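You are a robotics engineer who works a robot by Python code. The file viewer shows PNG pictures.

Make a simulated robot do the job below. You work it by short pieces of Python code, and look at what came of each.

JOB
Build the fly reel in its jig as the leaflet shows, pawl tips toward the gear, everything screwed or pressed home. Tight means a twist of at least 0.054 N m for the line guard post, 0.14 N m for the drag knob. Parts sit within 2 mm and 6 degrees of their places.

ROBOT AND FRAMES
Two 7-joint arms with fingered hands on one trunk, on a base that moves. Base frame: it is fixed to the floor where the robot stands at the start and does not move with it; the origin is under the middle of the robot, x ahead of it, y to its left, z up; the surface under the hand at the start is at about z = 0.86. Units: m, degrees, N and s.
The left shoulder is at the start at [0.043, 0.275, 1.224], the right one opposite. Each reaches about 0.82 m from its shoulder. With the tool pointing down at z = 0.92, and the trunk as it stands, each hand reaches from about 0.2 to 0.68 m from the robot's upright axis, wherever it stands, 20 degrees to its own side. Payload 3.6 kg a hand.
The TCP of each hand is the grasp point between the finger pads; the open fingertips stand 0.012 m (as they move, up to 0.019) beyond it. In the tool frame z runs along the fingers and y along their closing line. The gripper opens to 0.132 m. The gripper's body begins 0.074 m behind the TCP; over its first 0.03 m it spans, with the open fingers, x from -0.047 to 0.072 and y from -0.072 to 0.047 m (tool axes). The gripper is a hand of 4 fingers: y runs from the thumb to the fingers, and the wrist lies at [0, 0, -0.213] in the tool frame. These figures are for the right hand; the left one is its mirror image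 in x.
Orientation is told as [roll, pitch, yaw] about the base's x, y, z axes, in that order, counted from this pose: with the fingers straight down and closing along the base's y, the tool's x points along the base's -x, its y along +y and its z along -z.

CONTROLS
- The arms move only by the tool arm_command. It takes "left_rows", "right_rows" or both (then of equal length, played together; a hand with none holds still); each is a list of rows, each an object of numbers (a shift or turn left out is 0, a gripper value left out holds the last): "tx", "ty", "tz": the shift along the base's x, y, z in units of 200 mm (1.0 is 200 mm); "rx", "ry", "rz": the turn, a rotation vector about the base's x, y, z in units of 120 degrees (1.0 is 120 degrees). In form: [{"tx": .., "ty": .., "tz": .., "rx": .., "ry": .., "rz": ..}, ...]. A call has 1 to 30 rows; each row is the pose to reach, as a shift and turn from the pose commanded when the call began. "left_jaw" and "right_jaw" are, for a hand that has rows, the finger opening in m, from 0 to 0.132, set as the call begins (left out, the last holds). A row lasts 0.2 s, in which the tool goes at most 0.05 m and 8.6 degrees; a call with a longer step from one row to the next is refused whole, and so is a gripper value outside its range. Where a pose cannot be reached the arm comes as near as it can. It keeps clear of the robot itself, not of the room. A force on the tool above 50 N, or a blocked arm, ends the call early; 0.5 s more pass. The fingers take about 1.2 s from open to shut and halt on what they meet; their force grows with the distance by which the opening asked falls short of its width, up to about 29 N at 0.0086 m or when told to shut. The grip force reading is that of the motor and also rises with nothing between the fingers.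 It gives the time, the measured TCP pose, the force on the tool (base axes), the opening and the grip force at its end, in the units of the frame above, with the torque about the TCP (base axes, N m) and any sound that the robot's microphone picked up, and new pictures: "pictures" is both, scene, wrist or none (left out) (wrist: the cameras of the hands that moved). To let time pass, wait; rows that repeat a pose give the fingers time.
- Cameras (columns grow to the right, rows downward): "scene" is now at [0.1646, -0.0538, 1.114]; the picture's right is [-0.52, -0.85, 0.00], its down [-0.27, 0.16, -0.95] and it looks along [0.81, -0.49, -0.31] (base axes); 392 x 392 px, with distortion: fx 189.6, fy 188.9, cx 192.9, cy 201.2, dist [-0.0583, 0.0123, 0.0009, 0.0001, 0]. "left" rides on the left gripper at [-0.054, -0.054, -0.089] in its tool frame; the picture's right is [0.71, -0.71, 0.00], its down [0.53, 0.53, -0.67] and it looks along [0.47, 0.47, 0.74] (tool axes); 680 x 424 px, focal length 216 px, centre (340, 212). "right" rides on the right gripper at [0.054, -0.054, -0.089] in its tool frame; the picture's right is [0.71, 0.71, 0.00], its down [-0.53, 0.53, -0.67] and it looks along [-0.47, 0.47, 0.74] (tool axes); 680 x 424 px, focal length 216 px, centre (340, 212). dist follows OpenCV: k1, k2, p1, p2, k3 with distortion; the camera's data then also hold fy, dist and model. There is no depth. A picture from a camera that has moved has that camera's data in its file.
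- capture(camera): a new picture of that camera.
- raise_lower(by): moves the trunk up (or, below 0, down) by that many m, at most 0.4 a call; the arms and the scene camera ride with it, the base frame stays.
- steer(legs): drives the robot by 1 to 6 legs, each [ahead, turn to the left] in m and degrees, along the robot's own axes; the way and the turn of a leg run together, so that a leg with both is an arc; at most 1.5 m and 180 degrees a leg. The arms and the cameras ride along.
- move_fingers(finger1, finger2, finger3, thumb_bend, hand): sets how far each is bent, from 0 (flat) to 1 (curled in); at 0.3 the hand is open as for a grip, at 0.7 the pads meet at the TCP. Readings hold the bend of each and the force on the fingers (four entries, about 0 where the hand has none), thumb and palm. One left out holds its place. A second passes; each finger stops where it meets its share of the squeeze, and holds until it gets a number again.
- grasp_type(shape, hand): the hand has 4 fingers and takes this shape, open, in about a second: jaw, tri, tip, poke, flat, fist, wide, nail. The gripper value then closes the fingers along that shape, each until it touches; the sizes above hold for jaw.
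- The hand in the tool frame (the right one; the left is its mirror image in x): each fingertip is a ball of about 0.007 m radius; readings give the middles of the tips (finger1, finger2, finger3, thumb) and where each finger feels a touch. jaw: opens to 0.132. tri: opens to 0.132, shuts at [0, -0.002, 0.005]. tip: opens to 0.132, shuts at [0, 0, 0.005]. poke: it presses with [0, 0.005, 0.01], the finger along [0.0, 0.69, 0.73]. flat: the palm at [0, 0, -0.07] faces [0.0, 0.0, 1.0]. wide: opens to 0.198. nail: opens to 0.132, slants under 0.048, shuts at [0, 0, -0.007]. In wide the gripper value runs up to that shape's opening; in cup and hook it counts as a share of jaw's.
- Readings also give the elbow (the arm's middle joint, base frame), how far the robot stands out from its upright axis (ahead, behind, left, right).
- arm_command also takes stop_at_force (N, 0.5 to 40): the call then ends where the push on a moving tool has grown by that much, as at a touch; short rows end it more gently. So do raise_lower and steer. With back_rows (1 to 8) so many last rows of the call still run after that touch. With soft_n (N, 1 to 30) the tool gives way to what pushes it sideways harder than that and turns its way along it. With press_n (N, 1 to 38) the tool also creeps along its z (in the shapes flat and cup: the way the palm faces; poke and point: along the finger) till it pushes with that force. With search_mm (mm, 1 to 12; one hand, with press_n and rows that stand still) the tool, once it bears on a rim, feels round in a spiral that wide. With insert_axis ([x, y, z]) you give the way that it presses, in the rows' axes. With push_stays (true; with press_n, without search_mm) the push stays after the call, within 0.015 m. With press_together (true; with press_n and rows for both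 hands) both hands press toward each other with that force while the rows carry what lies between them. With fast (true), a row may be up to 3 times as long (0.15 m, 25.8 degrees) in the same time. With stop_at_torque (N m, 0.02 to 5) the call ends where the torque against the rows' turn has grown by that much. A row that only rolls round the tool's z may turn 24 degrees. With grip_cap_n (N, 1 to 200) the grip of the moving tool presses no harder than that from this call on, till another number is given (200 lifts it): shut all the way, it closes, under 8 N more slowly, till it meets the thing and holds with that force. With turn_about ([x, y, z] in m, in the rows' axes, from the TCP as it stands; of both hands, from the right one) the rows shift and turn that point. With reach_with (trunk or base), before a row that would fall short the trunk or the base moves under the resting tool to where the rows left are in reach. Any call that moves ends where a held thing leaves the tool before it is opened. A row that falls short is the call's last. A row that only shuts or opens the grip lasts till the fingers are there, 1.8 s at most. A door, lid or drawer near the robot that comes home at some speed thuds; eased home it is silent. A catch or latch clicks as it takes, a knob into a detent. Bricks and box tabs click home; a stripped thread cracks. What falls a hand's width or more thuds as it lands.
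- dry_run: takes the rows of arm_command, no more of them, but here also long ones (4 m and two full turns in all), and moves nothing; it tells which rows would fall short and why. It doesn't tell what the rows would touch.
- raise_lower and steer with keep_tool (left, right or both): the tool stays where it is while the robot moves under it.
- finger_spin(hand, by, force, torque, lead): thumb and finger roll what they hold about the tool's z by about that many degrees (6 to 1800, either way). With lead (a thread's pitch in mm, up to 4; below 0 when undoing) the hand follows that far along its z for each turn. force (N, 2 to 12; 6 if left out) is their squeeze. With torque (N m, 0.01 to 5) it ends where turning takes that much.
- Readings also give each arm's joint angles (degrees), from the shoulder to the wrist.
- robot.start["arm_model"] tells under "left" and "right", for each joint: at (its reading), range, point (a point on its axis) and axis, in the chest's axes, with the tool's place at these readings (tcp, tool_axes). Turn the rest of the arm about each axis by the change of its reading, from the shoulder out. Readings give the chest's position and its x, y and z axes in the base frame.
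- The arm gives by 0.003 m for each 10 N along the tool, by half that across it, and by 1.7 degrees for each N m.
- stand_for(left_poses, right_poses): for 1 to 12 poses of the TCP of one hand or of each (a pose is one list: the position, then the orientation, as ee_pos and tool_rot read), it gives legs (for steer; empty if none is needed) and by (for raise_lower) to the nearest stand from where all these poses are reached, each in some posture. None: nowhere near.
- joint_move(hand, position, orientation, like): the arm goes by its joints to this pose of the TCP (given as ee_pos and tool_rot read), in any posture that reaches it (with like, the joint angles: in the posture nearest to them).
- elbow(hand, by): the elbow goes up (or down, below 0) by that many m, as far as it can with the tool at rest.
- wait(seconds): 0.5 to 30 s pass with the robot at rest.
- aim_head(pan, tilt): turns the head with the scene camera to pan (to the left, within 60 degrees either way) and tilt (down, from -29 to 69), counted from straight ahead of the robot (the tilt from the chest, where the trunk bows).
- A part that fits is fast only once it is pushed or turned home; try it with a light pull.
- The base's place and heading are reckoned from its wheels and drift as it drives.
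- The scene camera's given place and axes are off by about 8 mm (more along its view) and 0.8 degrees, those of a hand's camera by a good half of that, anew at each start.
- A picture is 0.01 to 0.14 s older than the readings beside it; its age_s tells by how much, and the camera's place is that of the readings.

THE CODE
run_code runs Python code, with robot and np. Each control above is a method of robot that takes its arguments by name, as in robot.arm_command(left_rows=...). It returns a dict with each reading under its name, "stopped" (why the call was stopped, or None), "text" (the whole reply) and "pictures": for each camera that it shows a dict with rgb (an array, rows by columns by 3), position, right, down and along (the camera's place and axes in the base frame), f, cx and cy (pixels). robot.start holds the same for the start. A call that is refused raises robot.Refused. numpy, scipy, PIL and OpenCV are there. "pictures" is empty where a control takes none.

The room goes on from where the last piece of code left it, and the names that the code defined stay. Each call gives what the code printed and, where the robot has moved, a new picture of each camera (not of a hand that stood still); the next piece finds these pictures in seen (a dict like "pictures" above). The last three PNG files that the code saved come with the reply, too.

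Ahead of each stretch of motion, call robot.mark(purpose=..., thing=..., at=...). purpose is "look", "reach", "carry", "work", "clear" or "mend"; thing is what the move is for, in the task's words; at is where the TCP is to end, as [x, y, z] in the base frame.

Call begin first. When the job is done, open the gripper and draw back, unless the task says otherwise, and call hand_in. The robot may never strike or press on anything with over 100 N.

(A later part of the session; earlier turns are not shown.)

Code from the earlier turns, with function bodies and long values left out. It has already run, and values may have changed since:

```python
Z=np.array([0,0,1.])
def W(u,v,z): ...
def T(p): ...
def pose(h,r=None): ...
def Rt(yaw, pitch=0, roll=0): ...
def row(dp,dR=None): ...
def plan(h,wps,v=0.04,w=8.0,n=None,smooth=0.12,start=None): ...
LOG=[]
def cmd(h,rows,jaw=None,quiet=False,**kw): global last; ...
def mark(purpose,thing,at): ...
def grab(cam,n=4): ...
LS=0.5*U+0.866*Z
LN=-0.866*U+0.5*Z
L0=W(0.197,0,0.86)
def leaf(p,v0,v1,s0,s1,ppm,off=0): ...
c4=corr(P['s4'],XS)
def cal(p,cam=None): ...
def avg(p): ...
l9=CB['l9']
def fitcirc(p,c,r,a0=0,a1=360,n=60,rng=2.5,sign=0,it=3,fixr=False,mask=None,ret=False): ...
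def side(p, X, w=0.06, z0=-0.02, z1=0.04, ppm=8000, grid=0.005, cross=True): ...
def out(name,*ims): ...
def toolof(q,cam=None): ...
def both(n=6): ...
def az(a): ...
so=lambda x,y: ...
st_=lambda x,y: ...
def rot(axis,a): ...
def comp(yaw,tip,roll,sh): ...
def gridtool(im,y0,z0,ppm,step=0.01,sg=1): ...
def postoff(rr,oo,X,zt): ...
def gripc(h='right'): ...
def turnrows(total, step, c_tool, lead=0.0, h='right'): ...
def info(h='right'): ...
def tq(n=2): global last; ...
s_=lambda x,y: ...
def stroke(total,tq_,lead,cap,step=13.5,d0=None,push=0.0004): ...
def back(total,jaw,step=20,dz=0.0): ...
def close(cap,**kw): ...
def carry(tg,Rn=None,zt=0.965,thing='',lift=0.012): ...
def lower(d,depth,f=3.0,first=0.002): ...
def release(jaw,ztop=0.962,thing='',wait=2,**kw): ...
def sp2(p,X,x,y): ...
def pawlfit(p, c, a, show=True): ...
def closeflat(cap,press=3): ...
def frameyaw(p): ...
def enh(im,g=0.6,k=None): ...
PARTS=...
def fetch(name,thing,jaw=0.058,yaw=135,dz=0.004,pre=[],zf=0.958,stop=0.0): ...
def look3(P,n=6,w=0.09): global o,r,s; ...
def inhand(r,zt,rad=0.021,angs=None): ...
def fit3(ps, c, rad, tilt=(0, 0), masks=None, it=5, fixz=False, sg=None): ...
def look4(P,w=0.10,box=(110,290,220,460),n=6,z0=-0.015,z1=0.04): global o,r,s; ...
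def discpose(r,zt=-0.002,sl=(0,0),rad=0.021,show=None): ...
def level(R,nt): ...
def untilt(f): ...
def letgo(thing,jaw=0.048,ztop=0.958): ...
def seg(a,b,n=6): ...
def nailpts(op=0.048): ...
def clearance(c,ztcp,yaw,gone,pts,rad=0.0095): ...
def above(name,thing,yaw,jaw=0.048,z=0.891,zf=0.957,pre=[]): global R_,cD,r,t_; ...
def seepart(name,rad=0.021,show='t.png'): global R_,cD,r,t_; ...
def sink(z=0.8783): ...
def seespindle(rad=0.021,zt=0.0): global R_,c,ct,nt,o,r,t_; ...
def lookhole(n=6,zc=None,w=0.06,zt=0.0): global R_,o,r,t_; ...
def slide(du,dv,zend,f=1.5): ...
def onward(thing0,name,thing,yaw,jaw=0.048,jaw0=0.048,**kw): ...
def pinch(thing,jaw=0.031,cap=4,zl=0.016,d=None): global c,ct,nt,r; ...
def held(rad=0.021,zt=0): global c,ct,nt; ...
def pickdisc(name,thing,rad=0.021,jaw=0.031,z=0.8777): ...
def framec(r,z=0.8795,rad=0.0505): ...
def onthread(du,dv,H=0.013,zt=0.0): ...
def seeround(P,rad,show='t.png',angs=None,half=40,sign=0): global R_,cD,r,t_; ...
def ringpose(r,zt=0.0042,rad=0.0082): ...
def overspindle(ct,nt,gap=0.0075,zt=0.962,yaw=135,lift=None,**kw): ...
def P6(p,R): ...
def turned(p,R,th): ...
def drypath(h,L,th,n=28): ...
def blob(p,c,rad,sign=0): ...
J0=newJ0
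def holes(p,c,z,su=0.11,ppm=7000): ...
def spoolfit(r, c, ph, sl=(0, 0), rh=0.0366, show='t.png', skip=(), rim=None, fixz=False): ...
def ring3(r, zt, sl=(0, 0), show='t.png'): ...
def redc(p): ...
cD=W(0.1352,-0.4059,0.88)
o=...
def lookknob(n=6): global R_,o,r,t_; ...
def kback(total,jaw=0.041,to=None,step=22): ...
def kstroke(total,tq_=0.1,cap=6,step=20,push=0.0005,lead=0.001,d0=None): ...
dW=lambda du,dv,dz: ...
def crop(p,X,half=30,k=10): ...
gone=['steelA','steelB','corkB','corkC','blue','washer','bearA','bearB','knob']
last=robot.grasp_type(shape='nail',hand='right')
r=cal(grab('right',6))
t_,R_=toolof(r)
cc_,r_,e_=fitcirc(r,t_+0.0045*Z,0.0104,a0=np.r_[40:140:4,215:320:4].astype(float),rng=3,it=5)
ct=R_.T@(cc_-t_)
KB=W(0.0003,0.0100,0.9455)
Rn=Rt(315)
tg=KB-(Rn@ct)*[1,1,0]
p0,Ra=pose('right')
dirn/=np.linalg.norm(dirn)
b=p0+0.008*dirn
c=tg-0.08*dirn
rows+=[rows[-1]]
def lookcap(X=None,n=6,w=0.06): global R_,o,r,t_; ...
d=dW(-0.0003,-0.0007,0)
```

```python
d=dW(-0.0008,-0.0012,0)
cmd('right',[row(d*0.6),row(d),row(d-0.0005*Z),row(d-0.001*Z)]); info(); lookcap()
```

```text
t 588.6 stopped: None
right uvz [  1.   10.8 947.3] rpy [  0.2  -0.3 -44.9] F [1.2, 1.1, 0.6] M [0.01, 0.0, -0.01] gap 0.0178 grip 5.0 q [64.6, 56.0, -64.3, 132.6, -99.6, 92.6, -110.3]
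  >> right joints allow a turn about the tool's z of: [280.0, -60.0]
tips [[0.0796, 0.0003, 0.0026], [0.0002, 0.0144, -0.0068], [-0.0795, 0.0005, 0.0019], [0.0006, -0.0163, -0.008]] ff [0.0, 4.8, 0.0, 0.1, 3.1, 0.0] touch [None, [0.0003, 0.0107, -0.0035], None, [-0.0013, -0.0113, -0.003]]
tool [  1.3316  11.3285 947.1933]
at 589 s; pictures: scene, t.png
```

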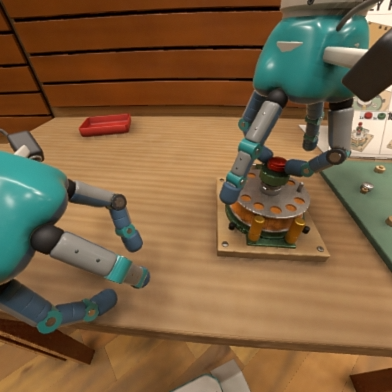

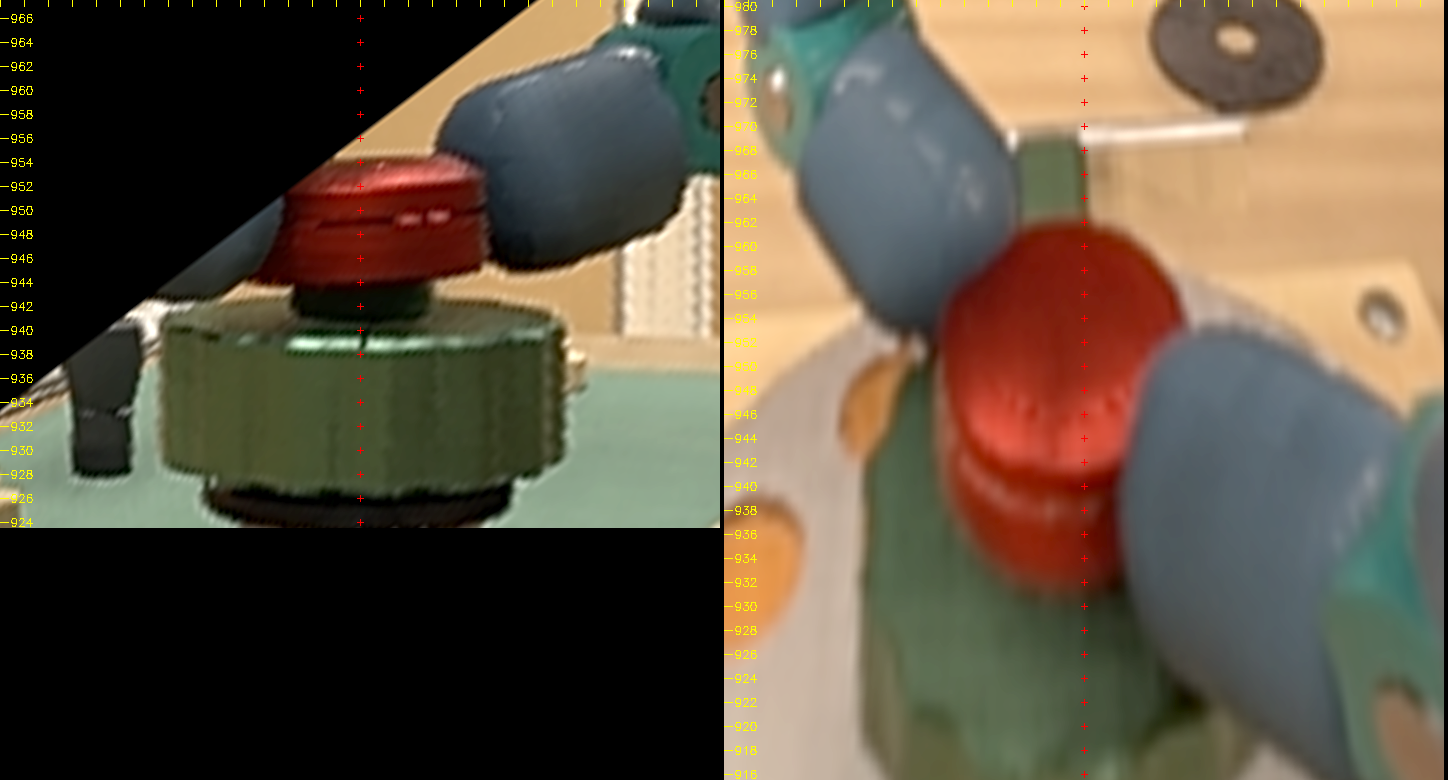

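```python
mark('work','red cap',pose('right')[0]-0.003*Z)
cmd('right',[row(-z*1e-3*Z) for z in (1,2,3,4,5,5.5,5.5)],stop_at_force=7); info(); lookcap()
```

```text
t 590.2 stopped: None
right uvz [  1.4  11.  943.9] rpy [  0.3  -0.3 -44.9] F [-0.1, -1.2, 6.2] M [-0.03, 0.03, 0.0] gap 0.0177 grip 4.9 q [64.2, 55.7, -64.7, 132.3, -100.3, 92.4, -110.3]
  >> right joints allow a turn about the tool's z of: [280.0, -60.0]
tips [[0.0796, 0.0003, 0.0026], [0.0002, 0.0144, -0.0068], [-0.0793, -0.0006, 0.0021], [0.0002, -0.0161, -0.0073]] ff [0.0, 6.5, 0.0, 0.1, 6.3, 0.0] touch [None, [0.0008, 0.01, -0.0031], None, [-0.0013, -0.0125, -0.003]]
tool [  1.2529  11.3713 943.7211]
at 590 s; pictures: scene, right, t.png
```

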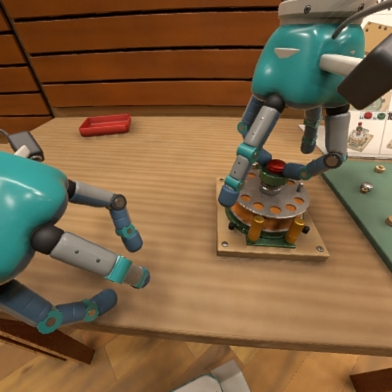

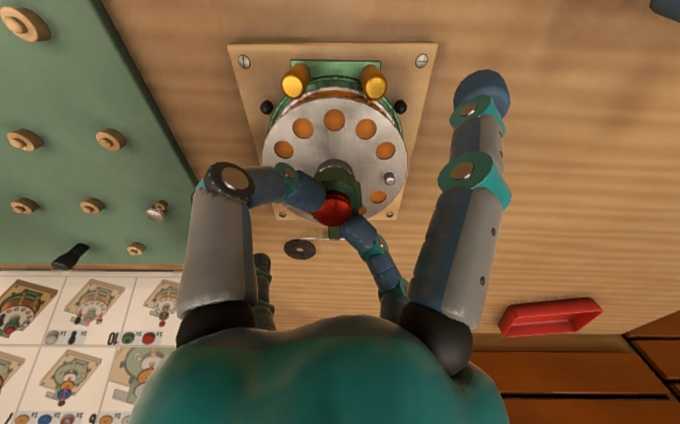

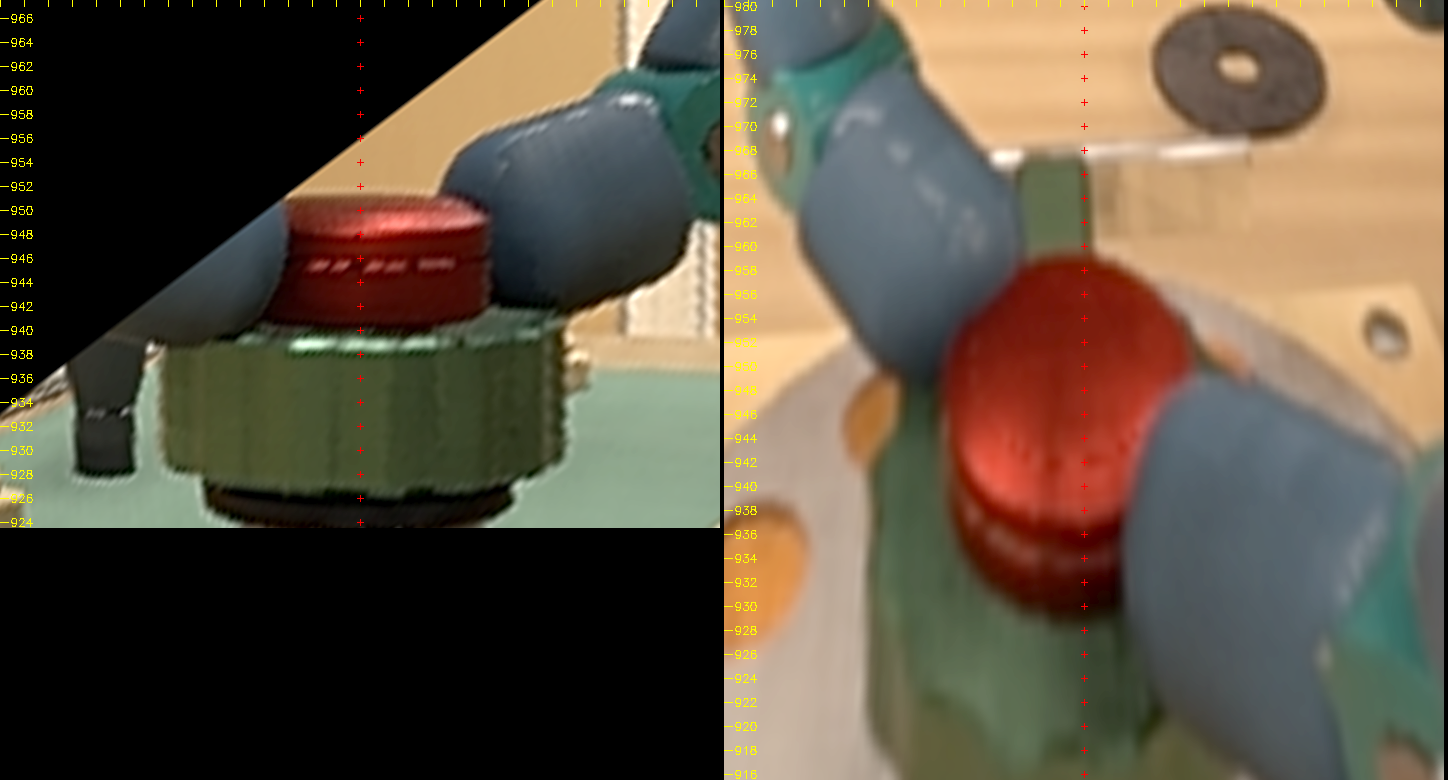

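```python
cmd('right',[row(-z*1e-3*Z) for z in (0.8,1.6,2.4,3.2,4,4,4)],jaw=0.011,grip_cap_n=9,stop_at_force=12); info(); print(last.get('right_mean force')); lookcap(); print([k for k in last if k not in('pictures','text')])
```

```text
t 591.8 stopped: None
right uvz [  1.2  11.9 941.4] rpy [  0.5  -0.3 -44.9] F [0.2, -0.5, 10.6] M [-0.01, 0.03, -0.01] gap 0.0188 grip 9.1 q [64.1, 55.8, -64.8, 132.4, -100.6, 92.2, -110.4]
  >> right joints allow a turn about the tool's z of: [290.0, -60.0]
  >> heard: snap
tips [[0.0757, -0.0003, 0.0044], [-0.0003, 0.0134, -0.0082], [-0.0753, 0.0003, 0.0039], [0.0003, -0.0161, -0.0081]] ff [0.0, 12.2, 0.0, 0.0, 11.7, 0.0] touch [None, [0.0011, 0.0094, -0.0021], None, [-0.0019, -0.0128, -0.002]]
[0.6, -0.27, 11.52]
tool [  1.8732  12.3854 942.3028]
['stopped', 'time', 'left_ee_pos', 'left_tool_rot', 'left_contact_force', 'left_mean force', 'left_ft_torque', 'left_finger_gap', 'left_finger_force', 'left_shape', 'left_bend', 'left_finger forces', 'left_fingertips', 'left_joint angles', 'left_elbow', 'right_ee_pos', 'right_tool_rot', 'right_contact_force', 'right_mean force', 'right_ft_torque', 'right_finger_gap', 'right_finger_force', 'right_shape', 'right_bend', 'right_finger forces', 'right_fingertips', 'right_touch', 'right_joint angles', 'right_elbow', "right joints allow a turn about the tool's z of", 'trunk travel left (down, up)', 'robot x, y, heading', 'stands out', 'chest position', 'chest axes', 'head pan, tilt', 'heard']
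at 592 s; pictures: scene, t.png
```

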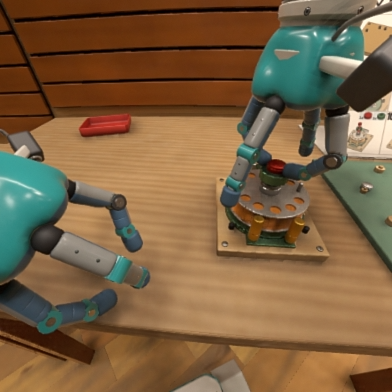

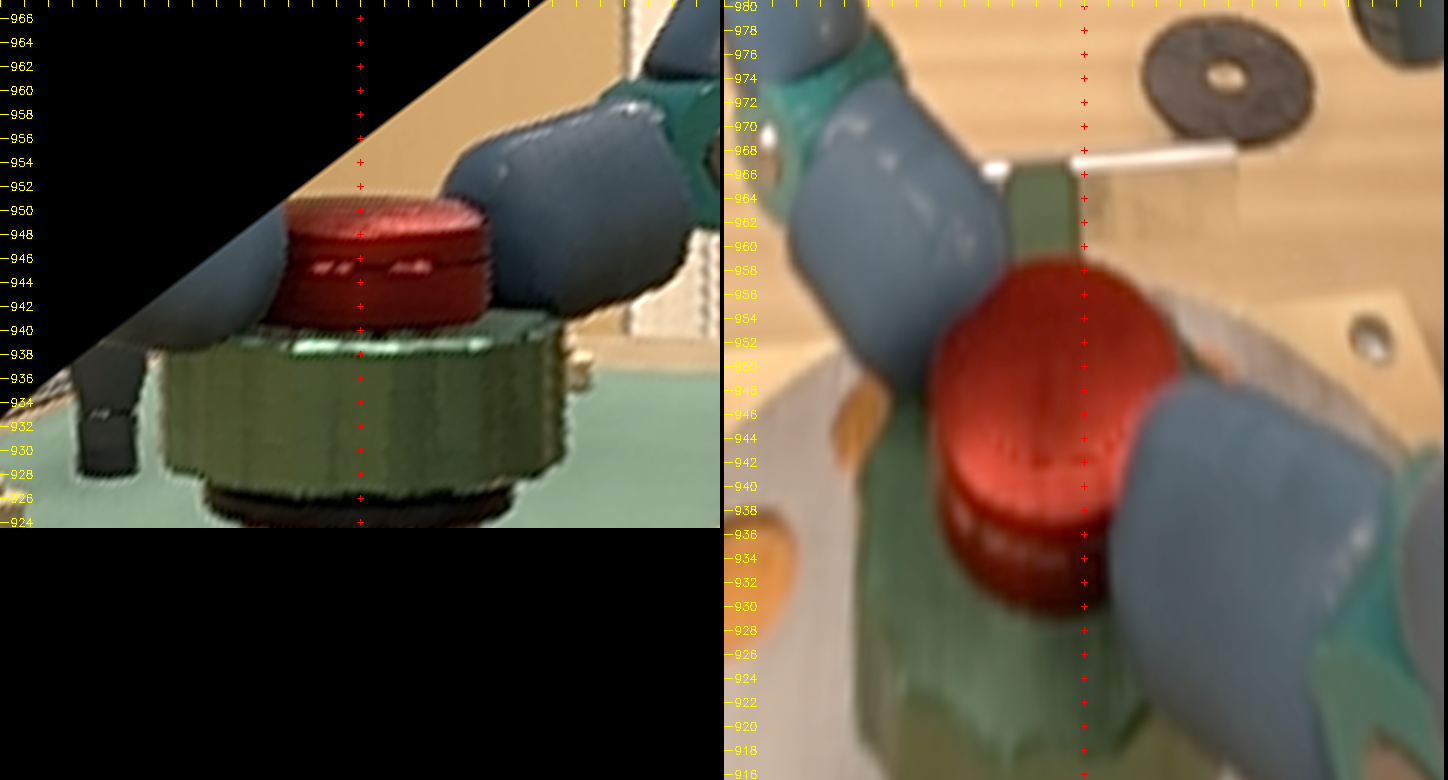

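```python
print([(l['time'],l['heard']) for l in LOG if l.get('heard')])
import glob,os
print(sorted([(int(os.path.getmtime(f))%100000,f) for f in glob.glob('*.png')]))
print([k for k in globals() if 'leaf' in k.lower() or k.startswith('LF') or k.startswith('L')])
```

```text
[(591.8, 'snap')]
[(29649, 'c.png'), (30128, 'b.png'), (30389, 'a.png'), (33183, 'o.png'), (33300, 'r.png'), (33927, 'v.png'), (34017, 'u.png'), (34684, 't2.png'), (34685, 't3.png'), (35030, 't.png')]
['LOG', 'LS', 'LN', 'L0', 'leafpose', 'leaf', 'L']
at 592 s; pictures: none, as the robot has not moved
```

```python
print(T(L0),LS,LN)
r=cal(grab('right',10))
out('t.png',enh(leaf(r,-0.1,-0.7,0,0.3,2400),0.8))
out('t2.png',enh(leaf(l9,-0.0,-0.7,0,0.3,2000),0.8))
out('t3.png',enh(leaf(c4,-0.0,-0.7,0,0.3,2000),0.8))
```

```text
[0.1982 0.0102 0.86  ] [ 0.4784 -0.1454  0.866 ] [-0.8286  0.2517  0.5   ]
code110:2: RuntimeWarning: invalid value encountered in divide
  f=im.astype(np.float32)/255; k=k or np.percentile(f,99.5); return (np.clip(f/k,0,1)**g*255).astype(np.uint8)
code110:2: RuntimeWarning: invalid value encountered in cast
  f=im.astype(np.float32)/255; k=k or np.percentile(f,99.5); return (np.clip(f/k,0,1)**g*255).astype(np.uint8)
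at 592 s; pictures: t.png, t2.png, t3.png
```

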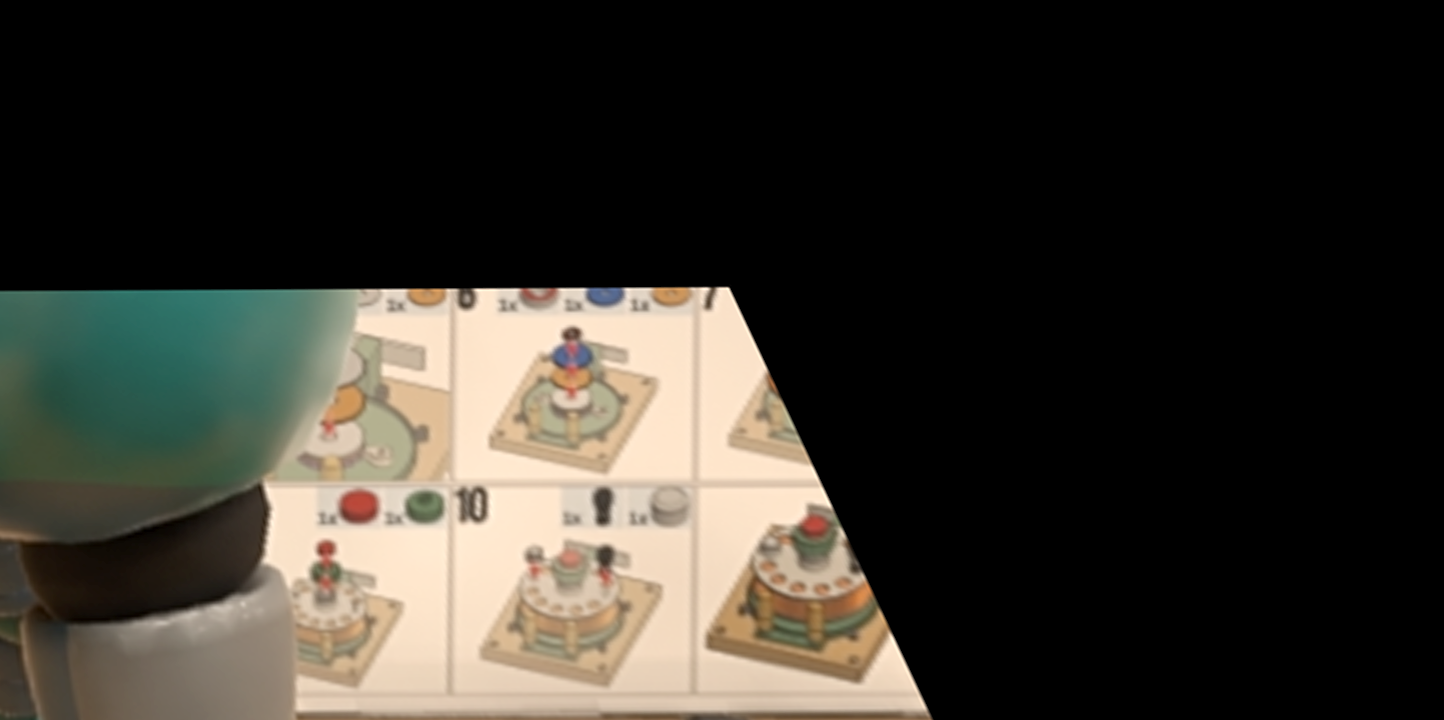

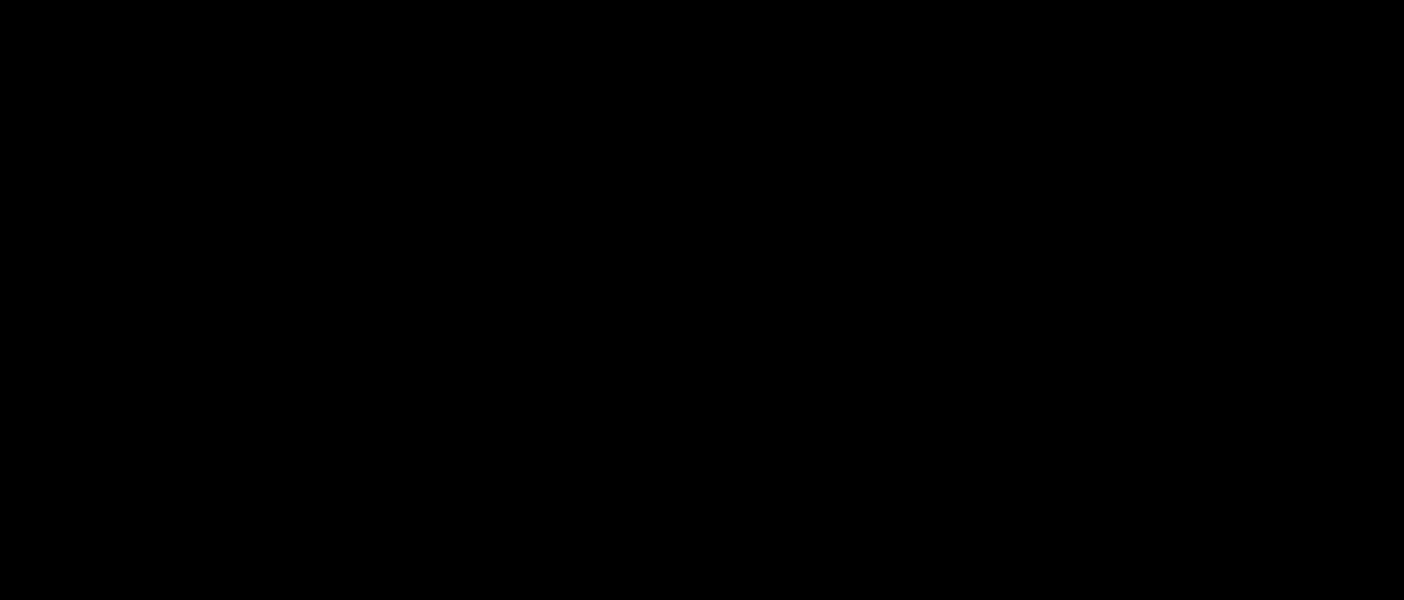

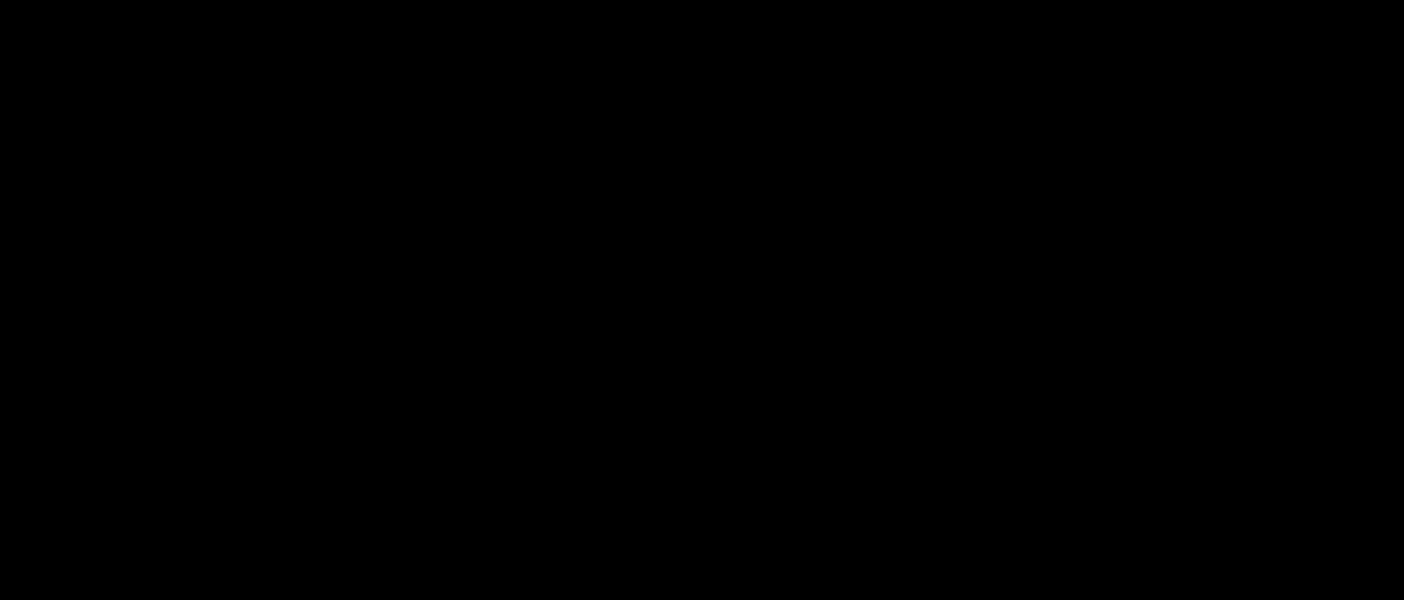

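```python
for l in LOG:
    for h in ('right','left'):
        p=T(np.array(l[h+'_ee_pos'])); F=l[h+'_contact_force']
        if np.hypot(p[0],p[1]-0.01)<0.075 and p[2]<0.96 and l['time']<524: print(l['time'],h[0],(p*1000).round(1),F[2],l[h+'_finger_gap'],l[h+'_shape'],'STOP' if l['stopped'] else '')
```

```text
36.9 l [  0.   16.8 936.5] -0.7 0.0019 jaw 
38.4 l [ -0.3  14.2 927.7] 0.4 0.0021 jaw STOP
40.2 l [  2.   15.  922.2] -1.2 0.0021 jaw STOP
41.7 l [  2.2  14.6 920.6] 4.7 0.0022 jaw 
55.5 r [-50.6  34.1 923.3] -0.2 0.0077 tip 
56.6 r [-52.6  35.1 917. ] -1.1 0.0077 tip 
58.1 r [-50.3  34.5 911.5] 0.9 0.0079 tip 
59.1 r [-52.1  35.1 910.6] 1.6 0.0081 tip 
86.7 r [-51.9  34.1 907.5] 0.5 0.0179 tip 
87.1 r [-52.3  35.1 906.6] -1.2 0.0179 tip 
140.1 r [-46.2  52.8 906. ] 0.2 0.0295 tip 
141.4 r [-47.3  52.  908.9] -0.4 0.0084 tip 
143.5 r [-54.2  36.7 908.8] -0.3 0.0082 tip 
145.2 r [-53.5  39.4 907.2] -0.2 0.0082 tip 
145.9 r [-52.5  37.4 907.5] 0.8 0.0082 tip 
148.0 r [-51.3  37.3 913.1] -0.1 0.0233 tip 
155.6 r [-51.4  37.  912.8] -0.2 0.0085 jaw 
160.1 r [-50.4  34.7 912.7] 0.1 0.0082 jaw 
164.6 r [-50.9  37.3 913.2] -0.4 0.0188 jaw 
165.7 r [-50.6  37.  913.2] -0.5 0.0083 jaw 
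168.2 r [-51.6  37.9 912. ] 2.9 0.0083 jaw STOP
172.6 r [-52.   37.9 912.2] 2.1 0.0078 jaw STOP
174.4 r [-51.7  38.2 912.1] 2.3 0.0077 jaw 
177.4 r [-51.6  39.  941.2] 0.5 0.0205 jaw 
187.8 r [-51.6  -3.6 932.4] -0.3 0.0103 jaw 
190.2 r [-53.1  -3.3 913.5] 2.9 0.0101 jaw STOP
191.8 r [-50.5  -5.2 913.3] 0.0 0.0213 jaw 
192.4 r [-50.   -4.1 913.5] 1.0 0.0102 jaw 
197.7 r [-50.1  -4.3 912.6] 0.3 0.0096 jaw 
202.6 r [-49.1  -5.2 914.1] 0.2 0.0179 jaw 
203.5 r [-48.8  -5.2 914.4] 0.7 0.0076 jaw 
208.8 r [-49.4  -4.  913.7] 0.3 0.0087 jaw 
213.8 r [-51.2  -5.1 913.2] -1.0 0.0179 jaw 
214.9 r [-51.1  -5.1 913. ] 0.0 0.0099 jaw 
220.2 r [-50.6  -4.8 913.1] -0.5 0.0101 jaw 
224.7 r [-49.8  -5.6 913. ] -0.4 0.0187 jaw 
225.6 r [-49.4  -5.5 913.3] -0.7 0.0084 jaw 
229.1 r [-52.3  -3.6 911.6] 1.7 0.0094 jaw STOP
230.0 r [-52.3  -3.5 911.8] 1.5 0.0082 jaw 
232.6 r [-52.1 -23.6 956.3] 0.4 0.0189 jaw 
239.7 r [  1.1  17.6 951.2] 0.5 0.0342 jaw 
241.5 r [  3.1  18.7 934.7] -0.1 0.034 jaw STOP
244.5 r [  3.6  17.3 890.8] 1.5 0.034 jaw STOP
269.4 r [  4.8 -18.8 907.6] 0.7 0.0099 jaw 
270.4 r [  0.5 -14.9 903.1] 0.0 0.0099 jaw 
272.4 r [  1.7 -16.6 895.9] -0.5 0.0101 jaw 
274.4 r [  0.9 -16.9 910.4] 1.0 0.0262 jaw 
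276.4 r [  2.7 -16.7 895.5] 1.4 0.01 jaw STOP
277.4 r [  2.9 -16.5 895.4] 2.9 0.0099 jaw 
278.7 r [  2.7 -16.3 895.4] 2.7 0.009 jaw 
279.9 r [  1.4 -17.5 897.1] 0.2 0.0083 jaw STOP
280.6 r [  2.  -17.  905.2] -0.7 0.0297 jaw 
282.6 r [  1.2 -19.6 894.9] 1.3 0.0183 jaw STOP
284.1 r [  1.2 -16.8 895.9] 2.5 0.0041 jaw 
285.5 r [  1.  -16.8 895.9] 4.1 0.0041 jaw 
286.6 r [  2.1 -17.6 902.6] 0.8 0.0033 jaw 
287.3 r [  1.3 -17.1 905.8] 0.6 0.0294 jaw 
288.4 r [  2.1 -17.7 896.8] -0.6 0.0153 jaw 
290.4 r [  1.  -17.1 896.5] 3.8 0.0001 jaw 
291.7 r [  1.2 -17.2 896.5] 4.0 0.0001 jaw 
292.8 r [  1.6 -18.  902.7] 0.1 0.0001 jaw 
293.7 r [ -0.  -17.2 906.3] 0.3 0.0288 jaw 
307.2 r [  0.4  50.  911.1] -0.4 0.0057 jaw 
307.9 r [ -1.1  49.8 907.1] 0.3 0.0057 jaw 
310.2 r [ -1.   49.9 895.6] 1.9 0.0057 jaw STOP
312.1 r [ -0.2  51.  906.8] 0.7 0.0306 jaw 
337.3 r [  3.6  18.6 945.9] 0.1 0.0364 nail 
338.7 r [  1.7  18.1 938.1] 0.3 0.0364 nail 
341.3 r [ -0.2  18.1 888.7] -0.2 0.036 nail 
342.1 r [  0.4  16.6 886.5] -0.2 0.036 nail 
344.6 r [ -0.7  17.  957.7] -0.5 0.0484 nail 
352.5 r [  2.7  15.5 947.1] -0.5 0.0366 nail 
353.7 r [  0.8  16.  938.3] 0.1 0.0361 nail 
355.7 r [  0.9  17.1 925. ] -0.2 0.029 nail STOP
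366.4 r [  0.2  16.  945. ] 0.4 0.0373 nail 
368.0 r [  1.9  16.6 931.9] 0.3 0.0368 nail 
371.1 r [  0.8  17.  889.2] -0.2 0.0373 nail 
373.0 r [  1.6  17.3 895.9] 0.4 0.049 nail 
387.6 r [  1.   16.4 945.3] 0.1 0.0363 nail 
389.2 r [  1.4  16.1 930.9] 0.7 0.0363 nail 
392.2 r [  1.6  16.6 891.5] -0.9 0.0362 nail 
394.1 r [  1.   16.4 897.5] -0.3 0.0491 nail 
405.3 r [  0.2  17.4 947.8] 0.6 0.0377 nail 
406.8 r [  1.5  17.2 930.1] -0.1 0.0377 nail 
410.1 r [ -1.   17.7 893.7] 0.7 0.0361 nail STOP
412.1 r [  0.3  17.6 898.8] 0.6 0.0487 nail 
423.5 r [  3.7  17.8 946.4] 0.1 0.0359 nail 
425.1 r [  1.5  15.3 932.7] 1.1 0.0359 nail 
425.6 r [  1.5  15.6 932.3] 0.0 0.0359 nail 
428.9 r [  0.7  17.1 897.3] 2.3 0.036 nail STOP
431.9 r [ -0.9  15.1 958.7] 0.4 0.049 nail 
441.1 r [  2.5  17.3 953.5] -0.2 0.0191 jaw 
442.8 r [ -0.5  18.1 937.5] -0.4 0.0192 jaw 
445.1 r [  0.1  17.2 913.6] -0.3 0.0205 jaw 
467.2 r [  1.7   9.5 939. ] -1.4 0.085 jaw 
470.5 r [ -0.7   7.7 908. ] 0.2 0.0852 jaw STOP
487.7 r [ -0.8  11.1 947.6] -0.1 0.0152 nail 
489.4 r [  1.1   9.7 933.3] 0.0 0.0152 nail 
491.6 r [  0.1  11.1 924.2] -0.7 0.0152 nail STOP
493.7 r [  0.8   9.1 929.5] 0.7 0.0344 nail 
504.1 r [ -0.4  10.5 944.7] -0.1 0.0186 nail 
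505.5 r [ -0.5   8.5 934.2] -0.6 0.0186 nail 
507.3 r [  0.4   9.6 929. ] 0.0 0.0187 nail STOP
509.6 r [  0.6   9.6 957.8] 0.7 0.0354 nail 
522.0 r [  0.9  10.4 957.8] 0.3 0.0323 jaw
at 592 s; pictures: none, as the robot has not moved
```

```python
def nailpts2(op):
    # spread fingers come in and down as the pinch closes
    return nailpts(op)
for yaw in (285,290,295,300,305):
    print(yaw,clearance((0.0715,-0.174),0.870,yaw,gone+['cap','cw'],nailpts(0.027)))
p0,Ra=pose('right'); mark('clear','red cap',[p0[0],p0[1],0.968])
cmd('right',[row(z*Z) for z in (0.002,0.003,0.004,0.008)],jaw=0.030); info()
P=W(*PARTS['cw']); mark('reach','counterweight',[P[0],P[1],0.871])
p0,Ra=pose('right'); dirn=(P-p0)*[1,1,0]; dirn/=np.linalg.norm(dirn)
a=p0.copy(); a[2]=0.964; b=p0+0.04*dirn; b[2]=0.968; c=P-0.03*dirn; c[2]=0.945; d=P.copy(); d[2]=0.91; e=P.copy(); e[2]=0.892
rows=plan('right',[(a,None,0.012),(b,None,0.03),(c,Rt(297)),(d,Rt(296),0.025),(e,None,0.01)],v=0.045); rows+=[rows[-1]]
cmd('right',rows); info()
seeround(P,0.008)
```

```text
285 (np.float64(0.004526052087343116), 'peg')
290 (np.float64(0.0056307073998812605), 'peg')
295 (np.float64(0.006711440864104764), 'peg')
300 (np.float64(0.005884459039366222), 'peg')
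305 (np.float64(-0.0013487245668920966), 'peg')
t 593.1 stopped: None
right uvz [ -0.3  11.1 945.6] rpy [  0.3  -0.3 -45.1] F [0.0, -0.3, -0.7] M [0.04, 0.02, 0.0] gap 0.0291 grip 0.1 q [64.4, 55.8, -64.5, 132.6, -99.9, 92.5, -110.2]
  >> right joints allow a turn about the tool's z of: [280.0, -60.0]
tips [[0.0852, -0.0005, -0.0013], [-0.0001, 0.0196, -0.0064], [-0.0874, 0.0, -0.0021], [0.0002, -0.0217, -0.0071]] ff [0.0, 0.1, 0.0, 0.0, 0.0, 0.1] touch None
t 595.6 stopped: None
right uvz [  71.8 -174.1  891.2] rpy [ -0.4  -0.1 -63.6] F [-0.2, 0.0, -0.1] M [-0.03, 0.01, 0.02] gap 0.0302 grip 0.1 q [40.5, 91.5, -60.3, 131.6, -101.5, 70.2, -126.6]
  >> right joints allow a turn about the tool's z of: [300.0, -40.0]
tips [[0.0953, 0.0005, -0.009], [-0.0002, 0.0217, -0.0068], [-0.0928, -0.0003, -0.007], [0.0002, -0.0217, -0.0071]] ff [0.0, 0.0, 0.0, 0.0, 0.0, 0.1] touch None
part [  72.0652 -172.1068  877.    ] r 7.86 res 0.06 tool [  72.4769 -174.1146  891.5186] d [ -0.4117   2.0078 -14.5186]
at 596 s; pictures: scene, right, t.png
```

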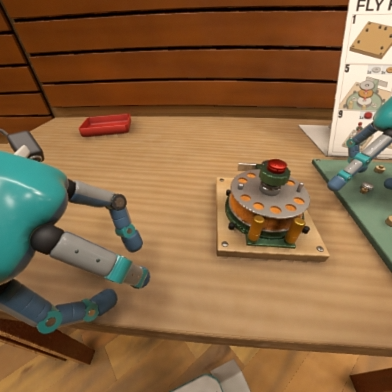

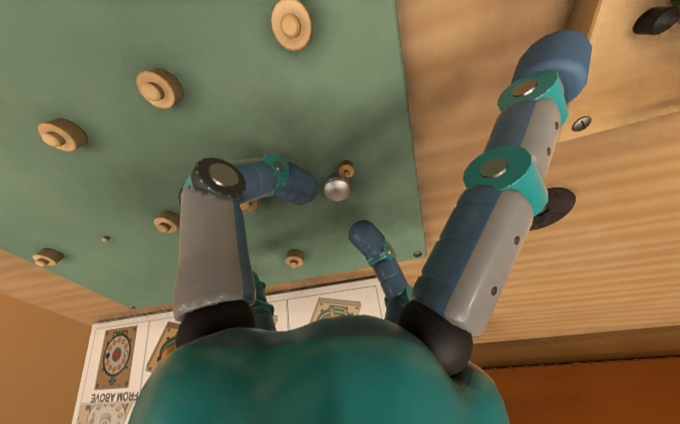

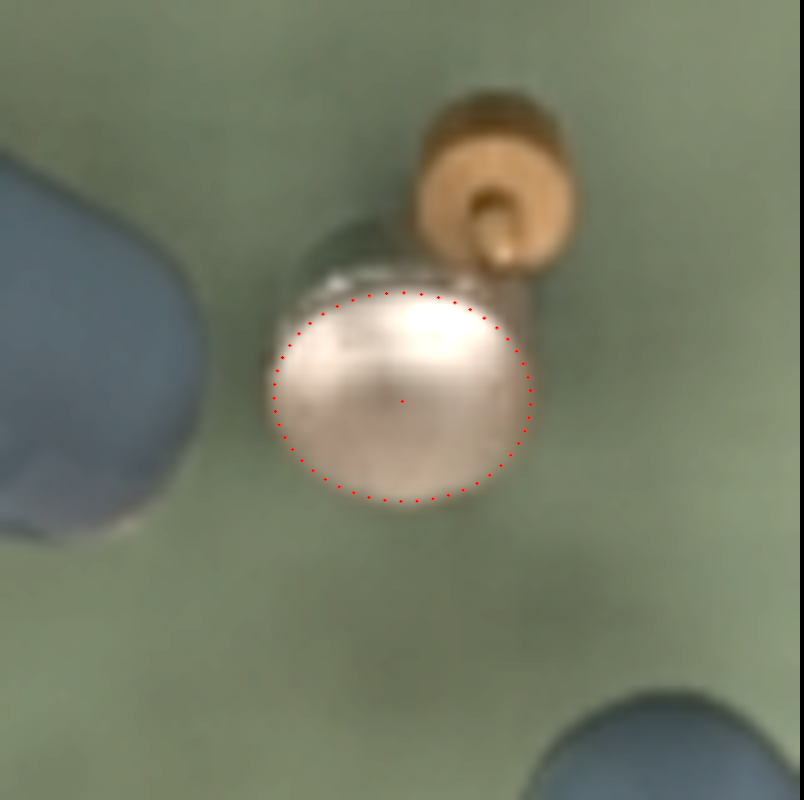

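```python
pl,Rl_=pose('left'); print('left TCP',T(pl),'axes',[np.round(T(J0+Rl_[:,k])-T(J0),2) for k in range(3)])
print([np.round(T(pl+Rl_@np.array(q)),3) for q in last['left_fingertips']])
d=(cD-t_)*[1,1,0]; d=d+dW(0.0003,0,0); H=0.8913-0.8705
cmd('right',[row(d*0.8-0.25*H*Z),row(d-0.55*H*Z),row(d-0.85*H*Z),row(d-H*Z),row(d-H*Z)]); info()
seeround(P,0.008)
```

```text
left TCP [-0.1129  0.1662  0.9016] axes [array([-0.38, -0.84,  0.38]), array([-0.91,  0.26, -0.33]), array([ 0.18, -0.47, -0.86])]
[array([-0.103,  0.184,  0.888]), array([-0.134,  0.17 ,  0.889]), array([-0.122,  0.144,  0.906]), array([-0.09 ,  0.158,  0.905])]
t 596.9 stopped: None
right uvz [  74.2 -170.5  871.2] rpy [ -0.4  -0.1 -63.6] F [0.9, 0.2, 0.2] M [-0.01, 0.02, -0.01] gap 0.0302 grip 0.1 q [38.9, 88.8, -61.6, 129.8, -104.9, 69.3, -126.0]
  >> right joints allow a turn about the tool's z of: [300.0, -40.0]
tips [[0.0953, 0.0005, -0.009], [-0.0002, 0.0217, -0.0068], [-0.0928, -0.0003, -0.007], [0.0002, -0.0217, -0.0071]] ff [0.1, 0.1, 0.1, 0.0, 0.0, 0.0] touch None
part [  73.4355 -172.1814  877.    ] r 8.02 res 0.08 tool [  73.9994 -171.7855  871.2918] d [-0.5639 -0.3959  5.7082]
at 597 s; pictures: scene, right, t.png
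```

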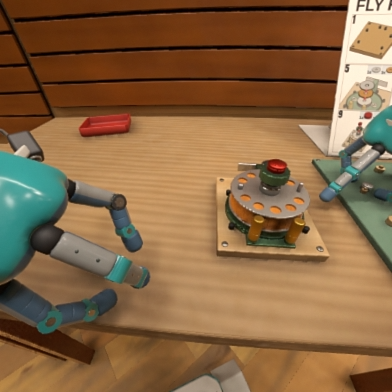

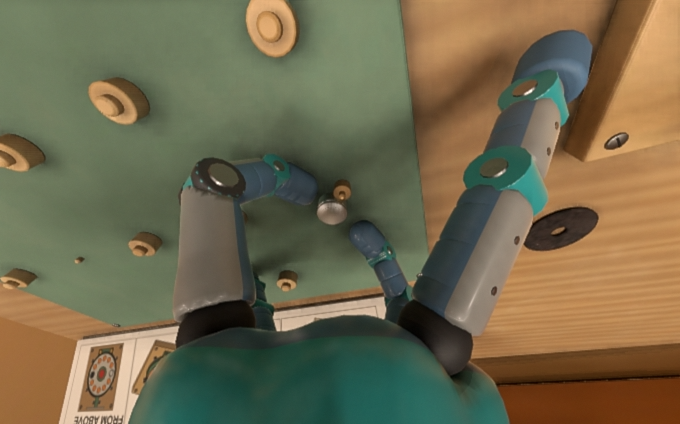

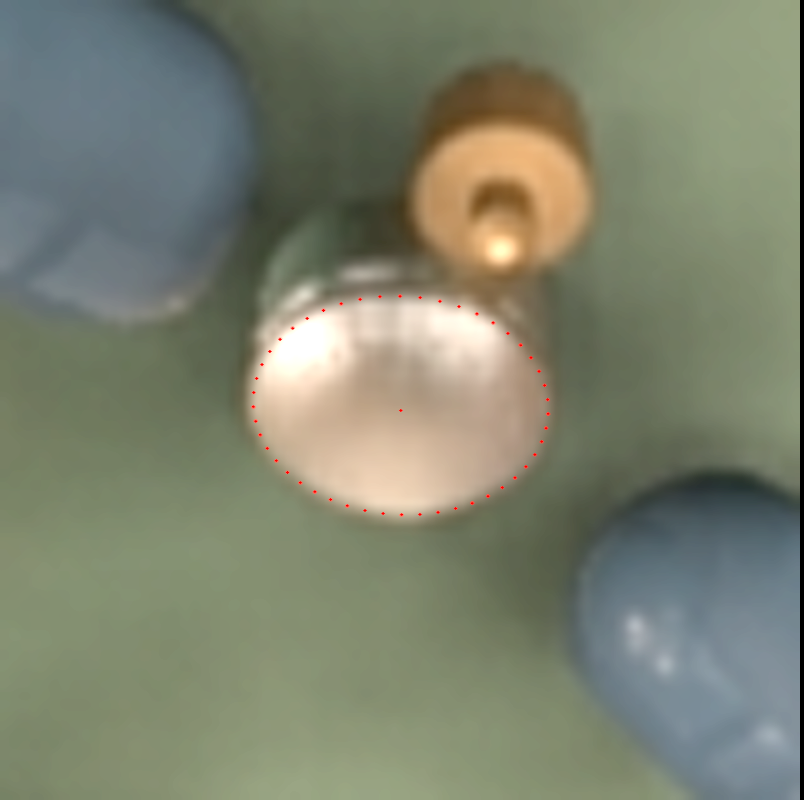

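```python
cmd('right',[row(0*Z)]*3,jaw=0.008,grip_cap_n=4); info()
ff=last['right_finger forces']
if min(ff[1],ff[4])<1.5:
    cmd('right',[row(0*Z)]*2); info(); ff=last['right_finger forces']
PS=W(0.0003,0.0465,0.920)
if min(ff[1],ff[4])>=1.5:
    mark('carry','counterweight',[PS[0],PS[1],0.92])
    cmd('right',[row(z*0.018*Z) for z in (0.1,0.28,0.6,1)]); info()
r=cal(grab('right',6)); t_,R_=toolof(r)
seeround(t_+0.0055*Z,0.008,angs=np.r_[70:165:4,245:345:4].astype(float),half=32)
```

```text
t 599.0 stopped: None
right uvz [  73.2 -172.8  872.2] rpy [ -0.3  -0.2 -63.6] F [0.1, -0.1, 2.6] M [-0.21, -0.02, -0.01] gap 0.0139 grip 4.1 q [38.8, 89.1, -61.5, 130.1, -105.0, 69.2, -125.9]
  >> right joints allow a turn about the tool's z of: [300.0, -40.0]
tips [[0.0831, 0.0003, -0.0004], [0.0001, 0.0132, -0.0077], [-0.0879, 0.0001, -0.0026], [0.0016, -0.0126, -0.0065]] ff [0.1, 2.6, 2.6, 0.0, 2.7, 0.1] touch [None, [0.0002, 0.0071, -0.005], [-0.0882, 0.0001, 0.0022], [0.0001, -0.0081, -0.0076]]
t 600.3 stopped: None
right uvz [  72.8 -170.8  887.9] rpy [ -0.3   0.2 -63.6] F [-0.2, 1.1, -0.7] M [0.0, -0.02, 0.0] gap 0.0138 grip 4.0 q [39.9, 91.0, -60.2, 131.4, -102.1, 69.9, -126.4]
  >> right joints allow a turn about the tool's z of: [300.0, -40.0]
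tips [[0.0831, 0.0003, -0.0004], [0.0001, 0.0132, -0.0077], [-0.0846, 0.0, -0.0004], [0.0016, -0.0126, -0.0065]] ff [0.0, 2.5, 0.1, 0.0, 2.7, 0.0] touch [None, [-0.0001, 0.0078, -0.0071], None, [0.0008, -0.0082, -0.0067]]
part [  73.8448 -170.6797  893.8958] r 8.04 res 0.07 tool [  72.8982 -171.564   888.3958] d [0.9466 0.8843 5.5   ]
at 600 s; pictures: scene, right, t.png
```

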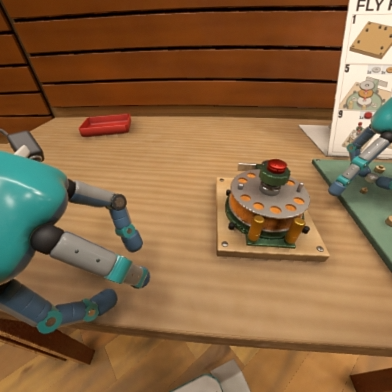

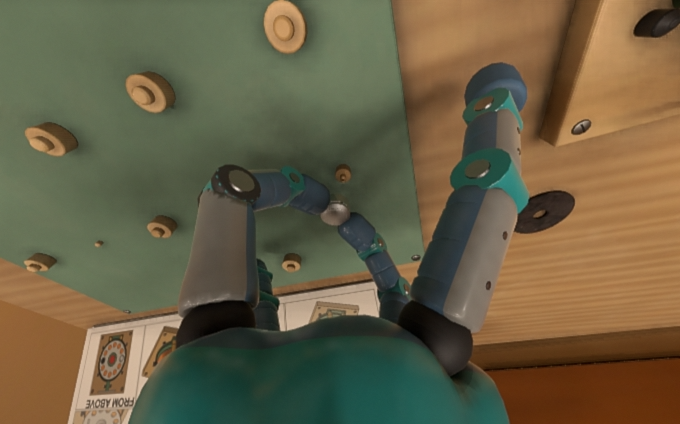

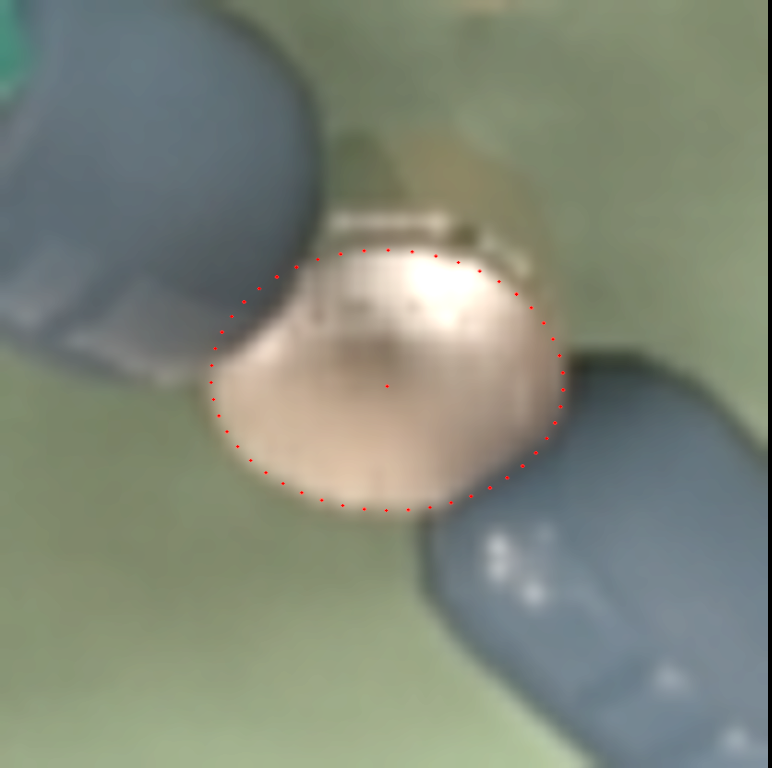

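```python
ct=R_.T@(cD-t_); print(ct*1000)
Rn=Rt(303); tg=PS-(Rn@ct)*[1,1,0]; tg[2]=0.9295
p0,Ra=pose('right'); dirn=(tg-p0)*[1,1,0]; dirn/=np.linalg.norm(dirn)
b=p0+0.006*dirn; b[2]=0.935; c=p0+0.06*dirn; c[2]=0.971; d=tg+dW(0,0.003,0); d[2]=0.970; e=tg+dW(0,0.002,0); e[2]=0.945
rows=plan('right',[(b,None,0.018),(c,Rn,0.035),(d,None,0.032),(e,None,0.012),(tg,None,0.006)],v=0.04); rows+=[rows[-1]]
cmd('right',rows); info()
def lookpin(X,n=8,w=0.05):
    global r,o,t_,R_
    r,o=both(n); t_,R_=toolof(r); print('tool',T(t_)*1000)
    out('t.png',enh(side(o,X,w=w,z0=-0.016,z1=0.026,ppm=14000,grid=0.002),0.8),enh(side(r,X,w=w,z0=-0.022,z1=0.03,ppm=14000,grid=0.002),0.7))
lookpin(PS)
```

```text
[ 0.39    1.2102 -5.5056]
t 603.7 stopped: None
right uvz [ -1.3  45.1 929.9] rpy [ -0.2   0.1 -57.4] F [0.3, -0.5, 0.6] M [0.02, 0.02, 0.0] gap 0.0131 grip 4.0 q [64.9, 49.0, -66.1, 126.6, -102.1, 92.9, -97.5]
  >> right joints allow a turn about the tool's z of: [270.0, -70.0]
tips [[0.0831, 0.0003, -0.0004], [0.0011, 0.0131, -0.0071], [-0.0846, 0.0, -0.0004], [0.0016, -0.0126, -0.0065]] ff [0.0, 2.6, 0.0, 0.0, 2.8, 0.0] touch [None, [-0.0005, 0.0081, -0.0063], None, [0.0005, -0.0076, -0.0047]]
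tool [ -0.0876  44.6985 930.1438]
at 604 s; pictures: scene, right, t.png
```

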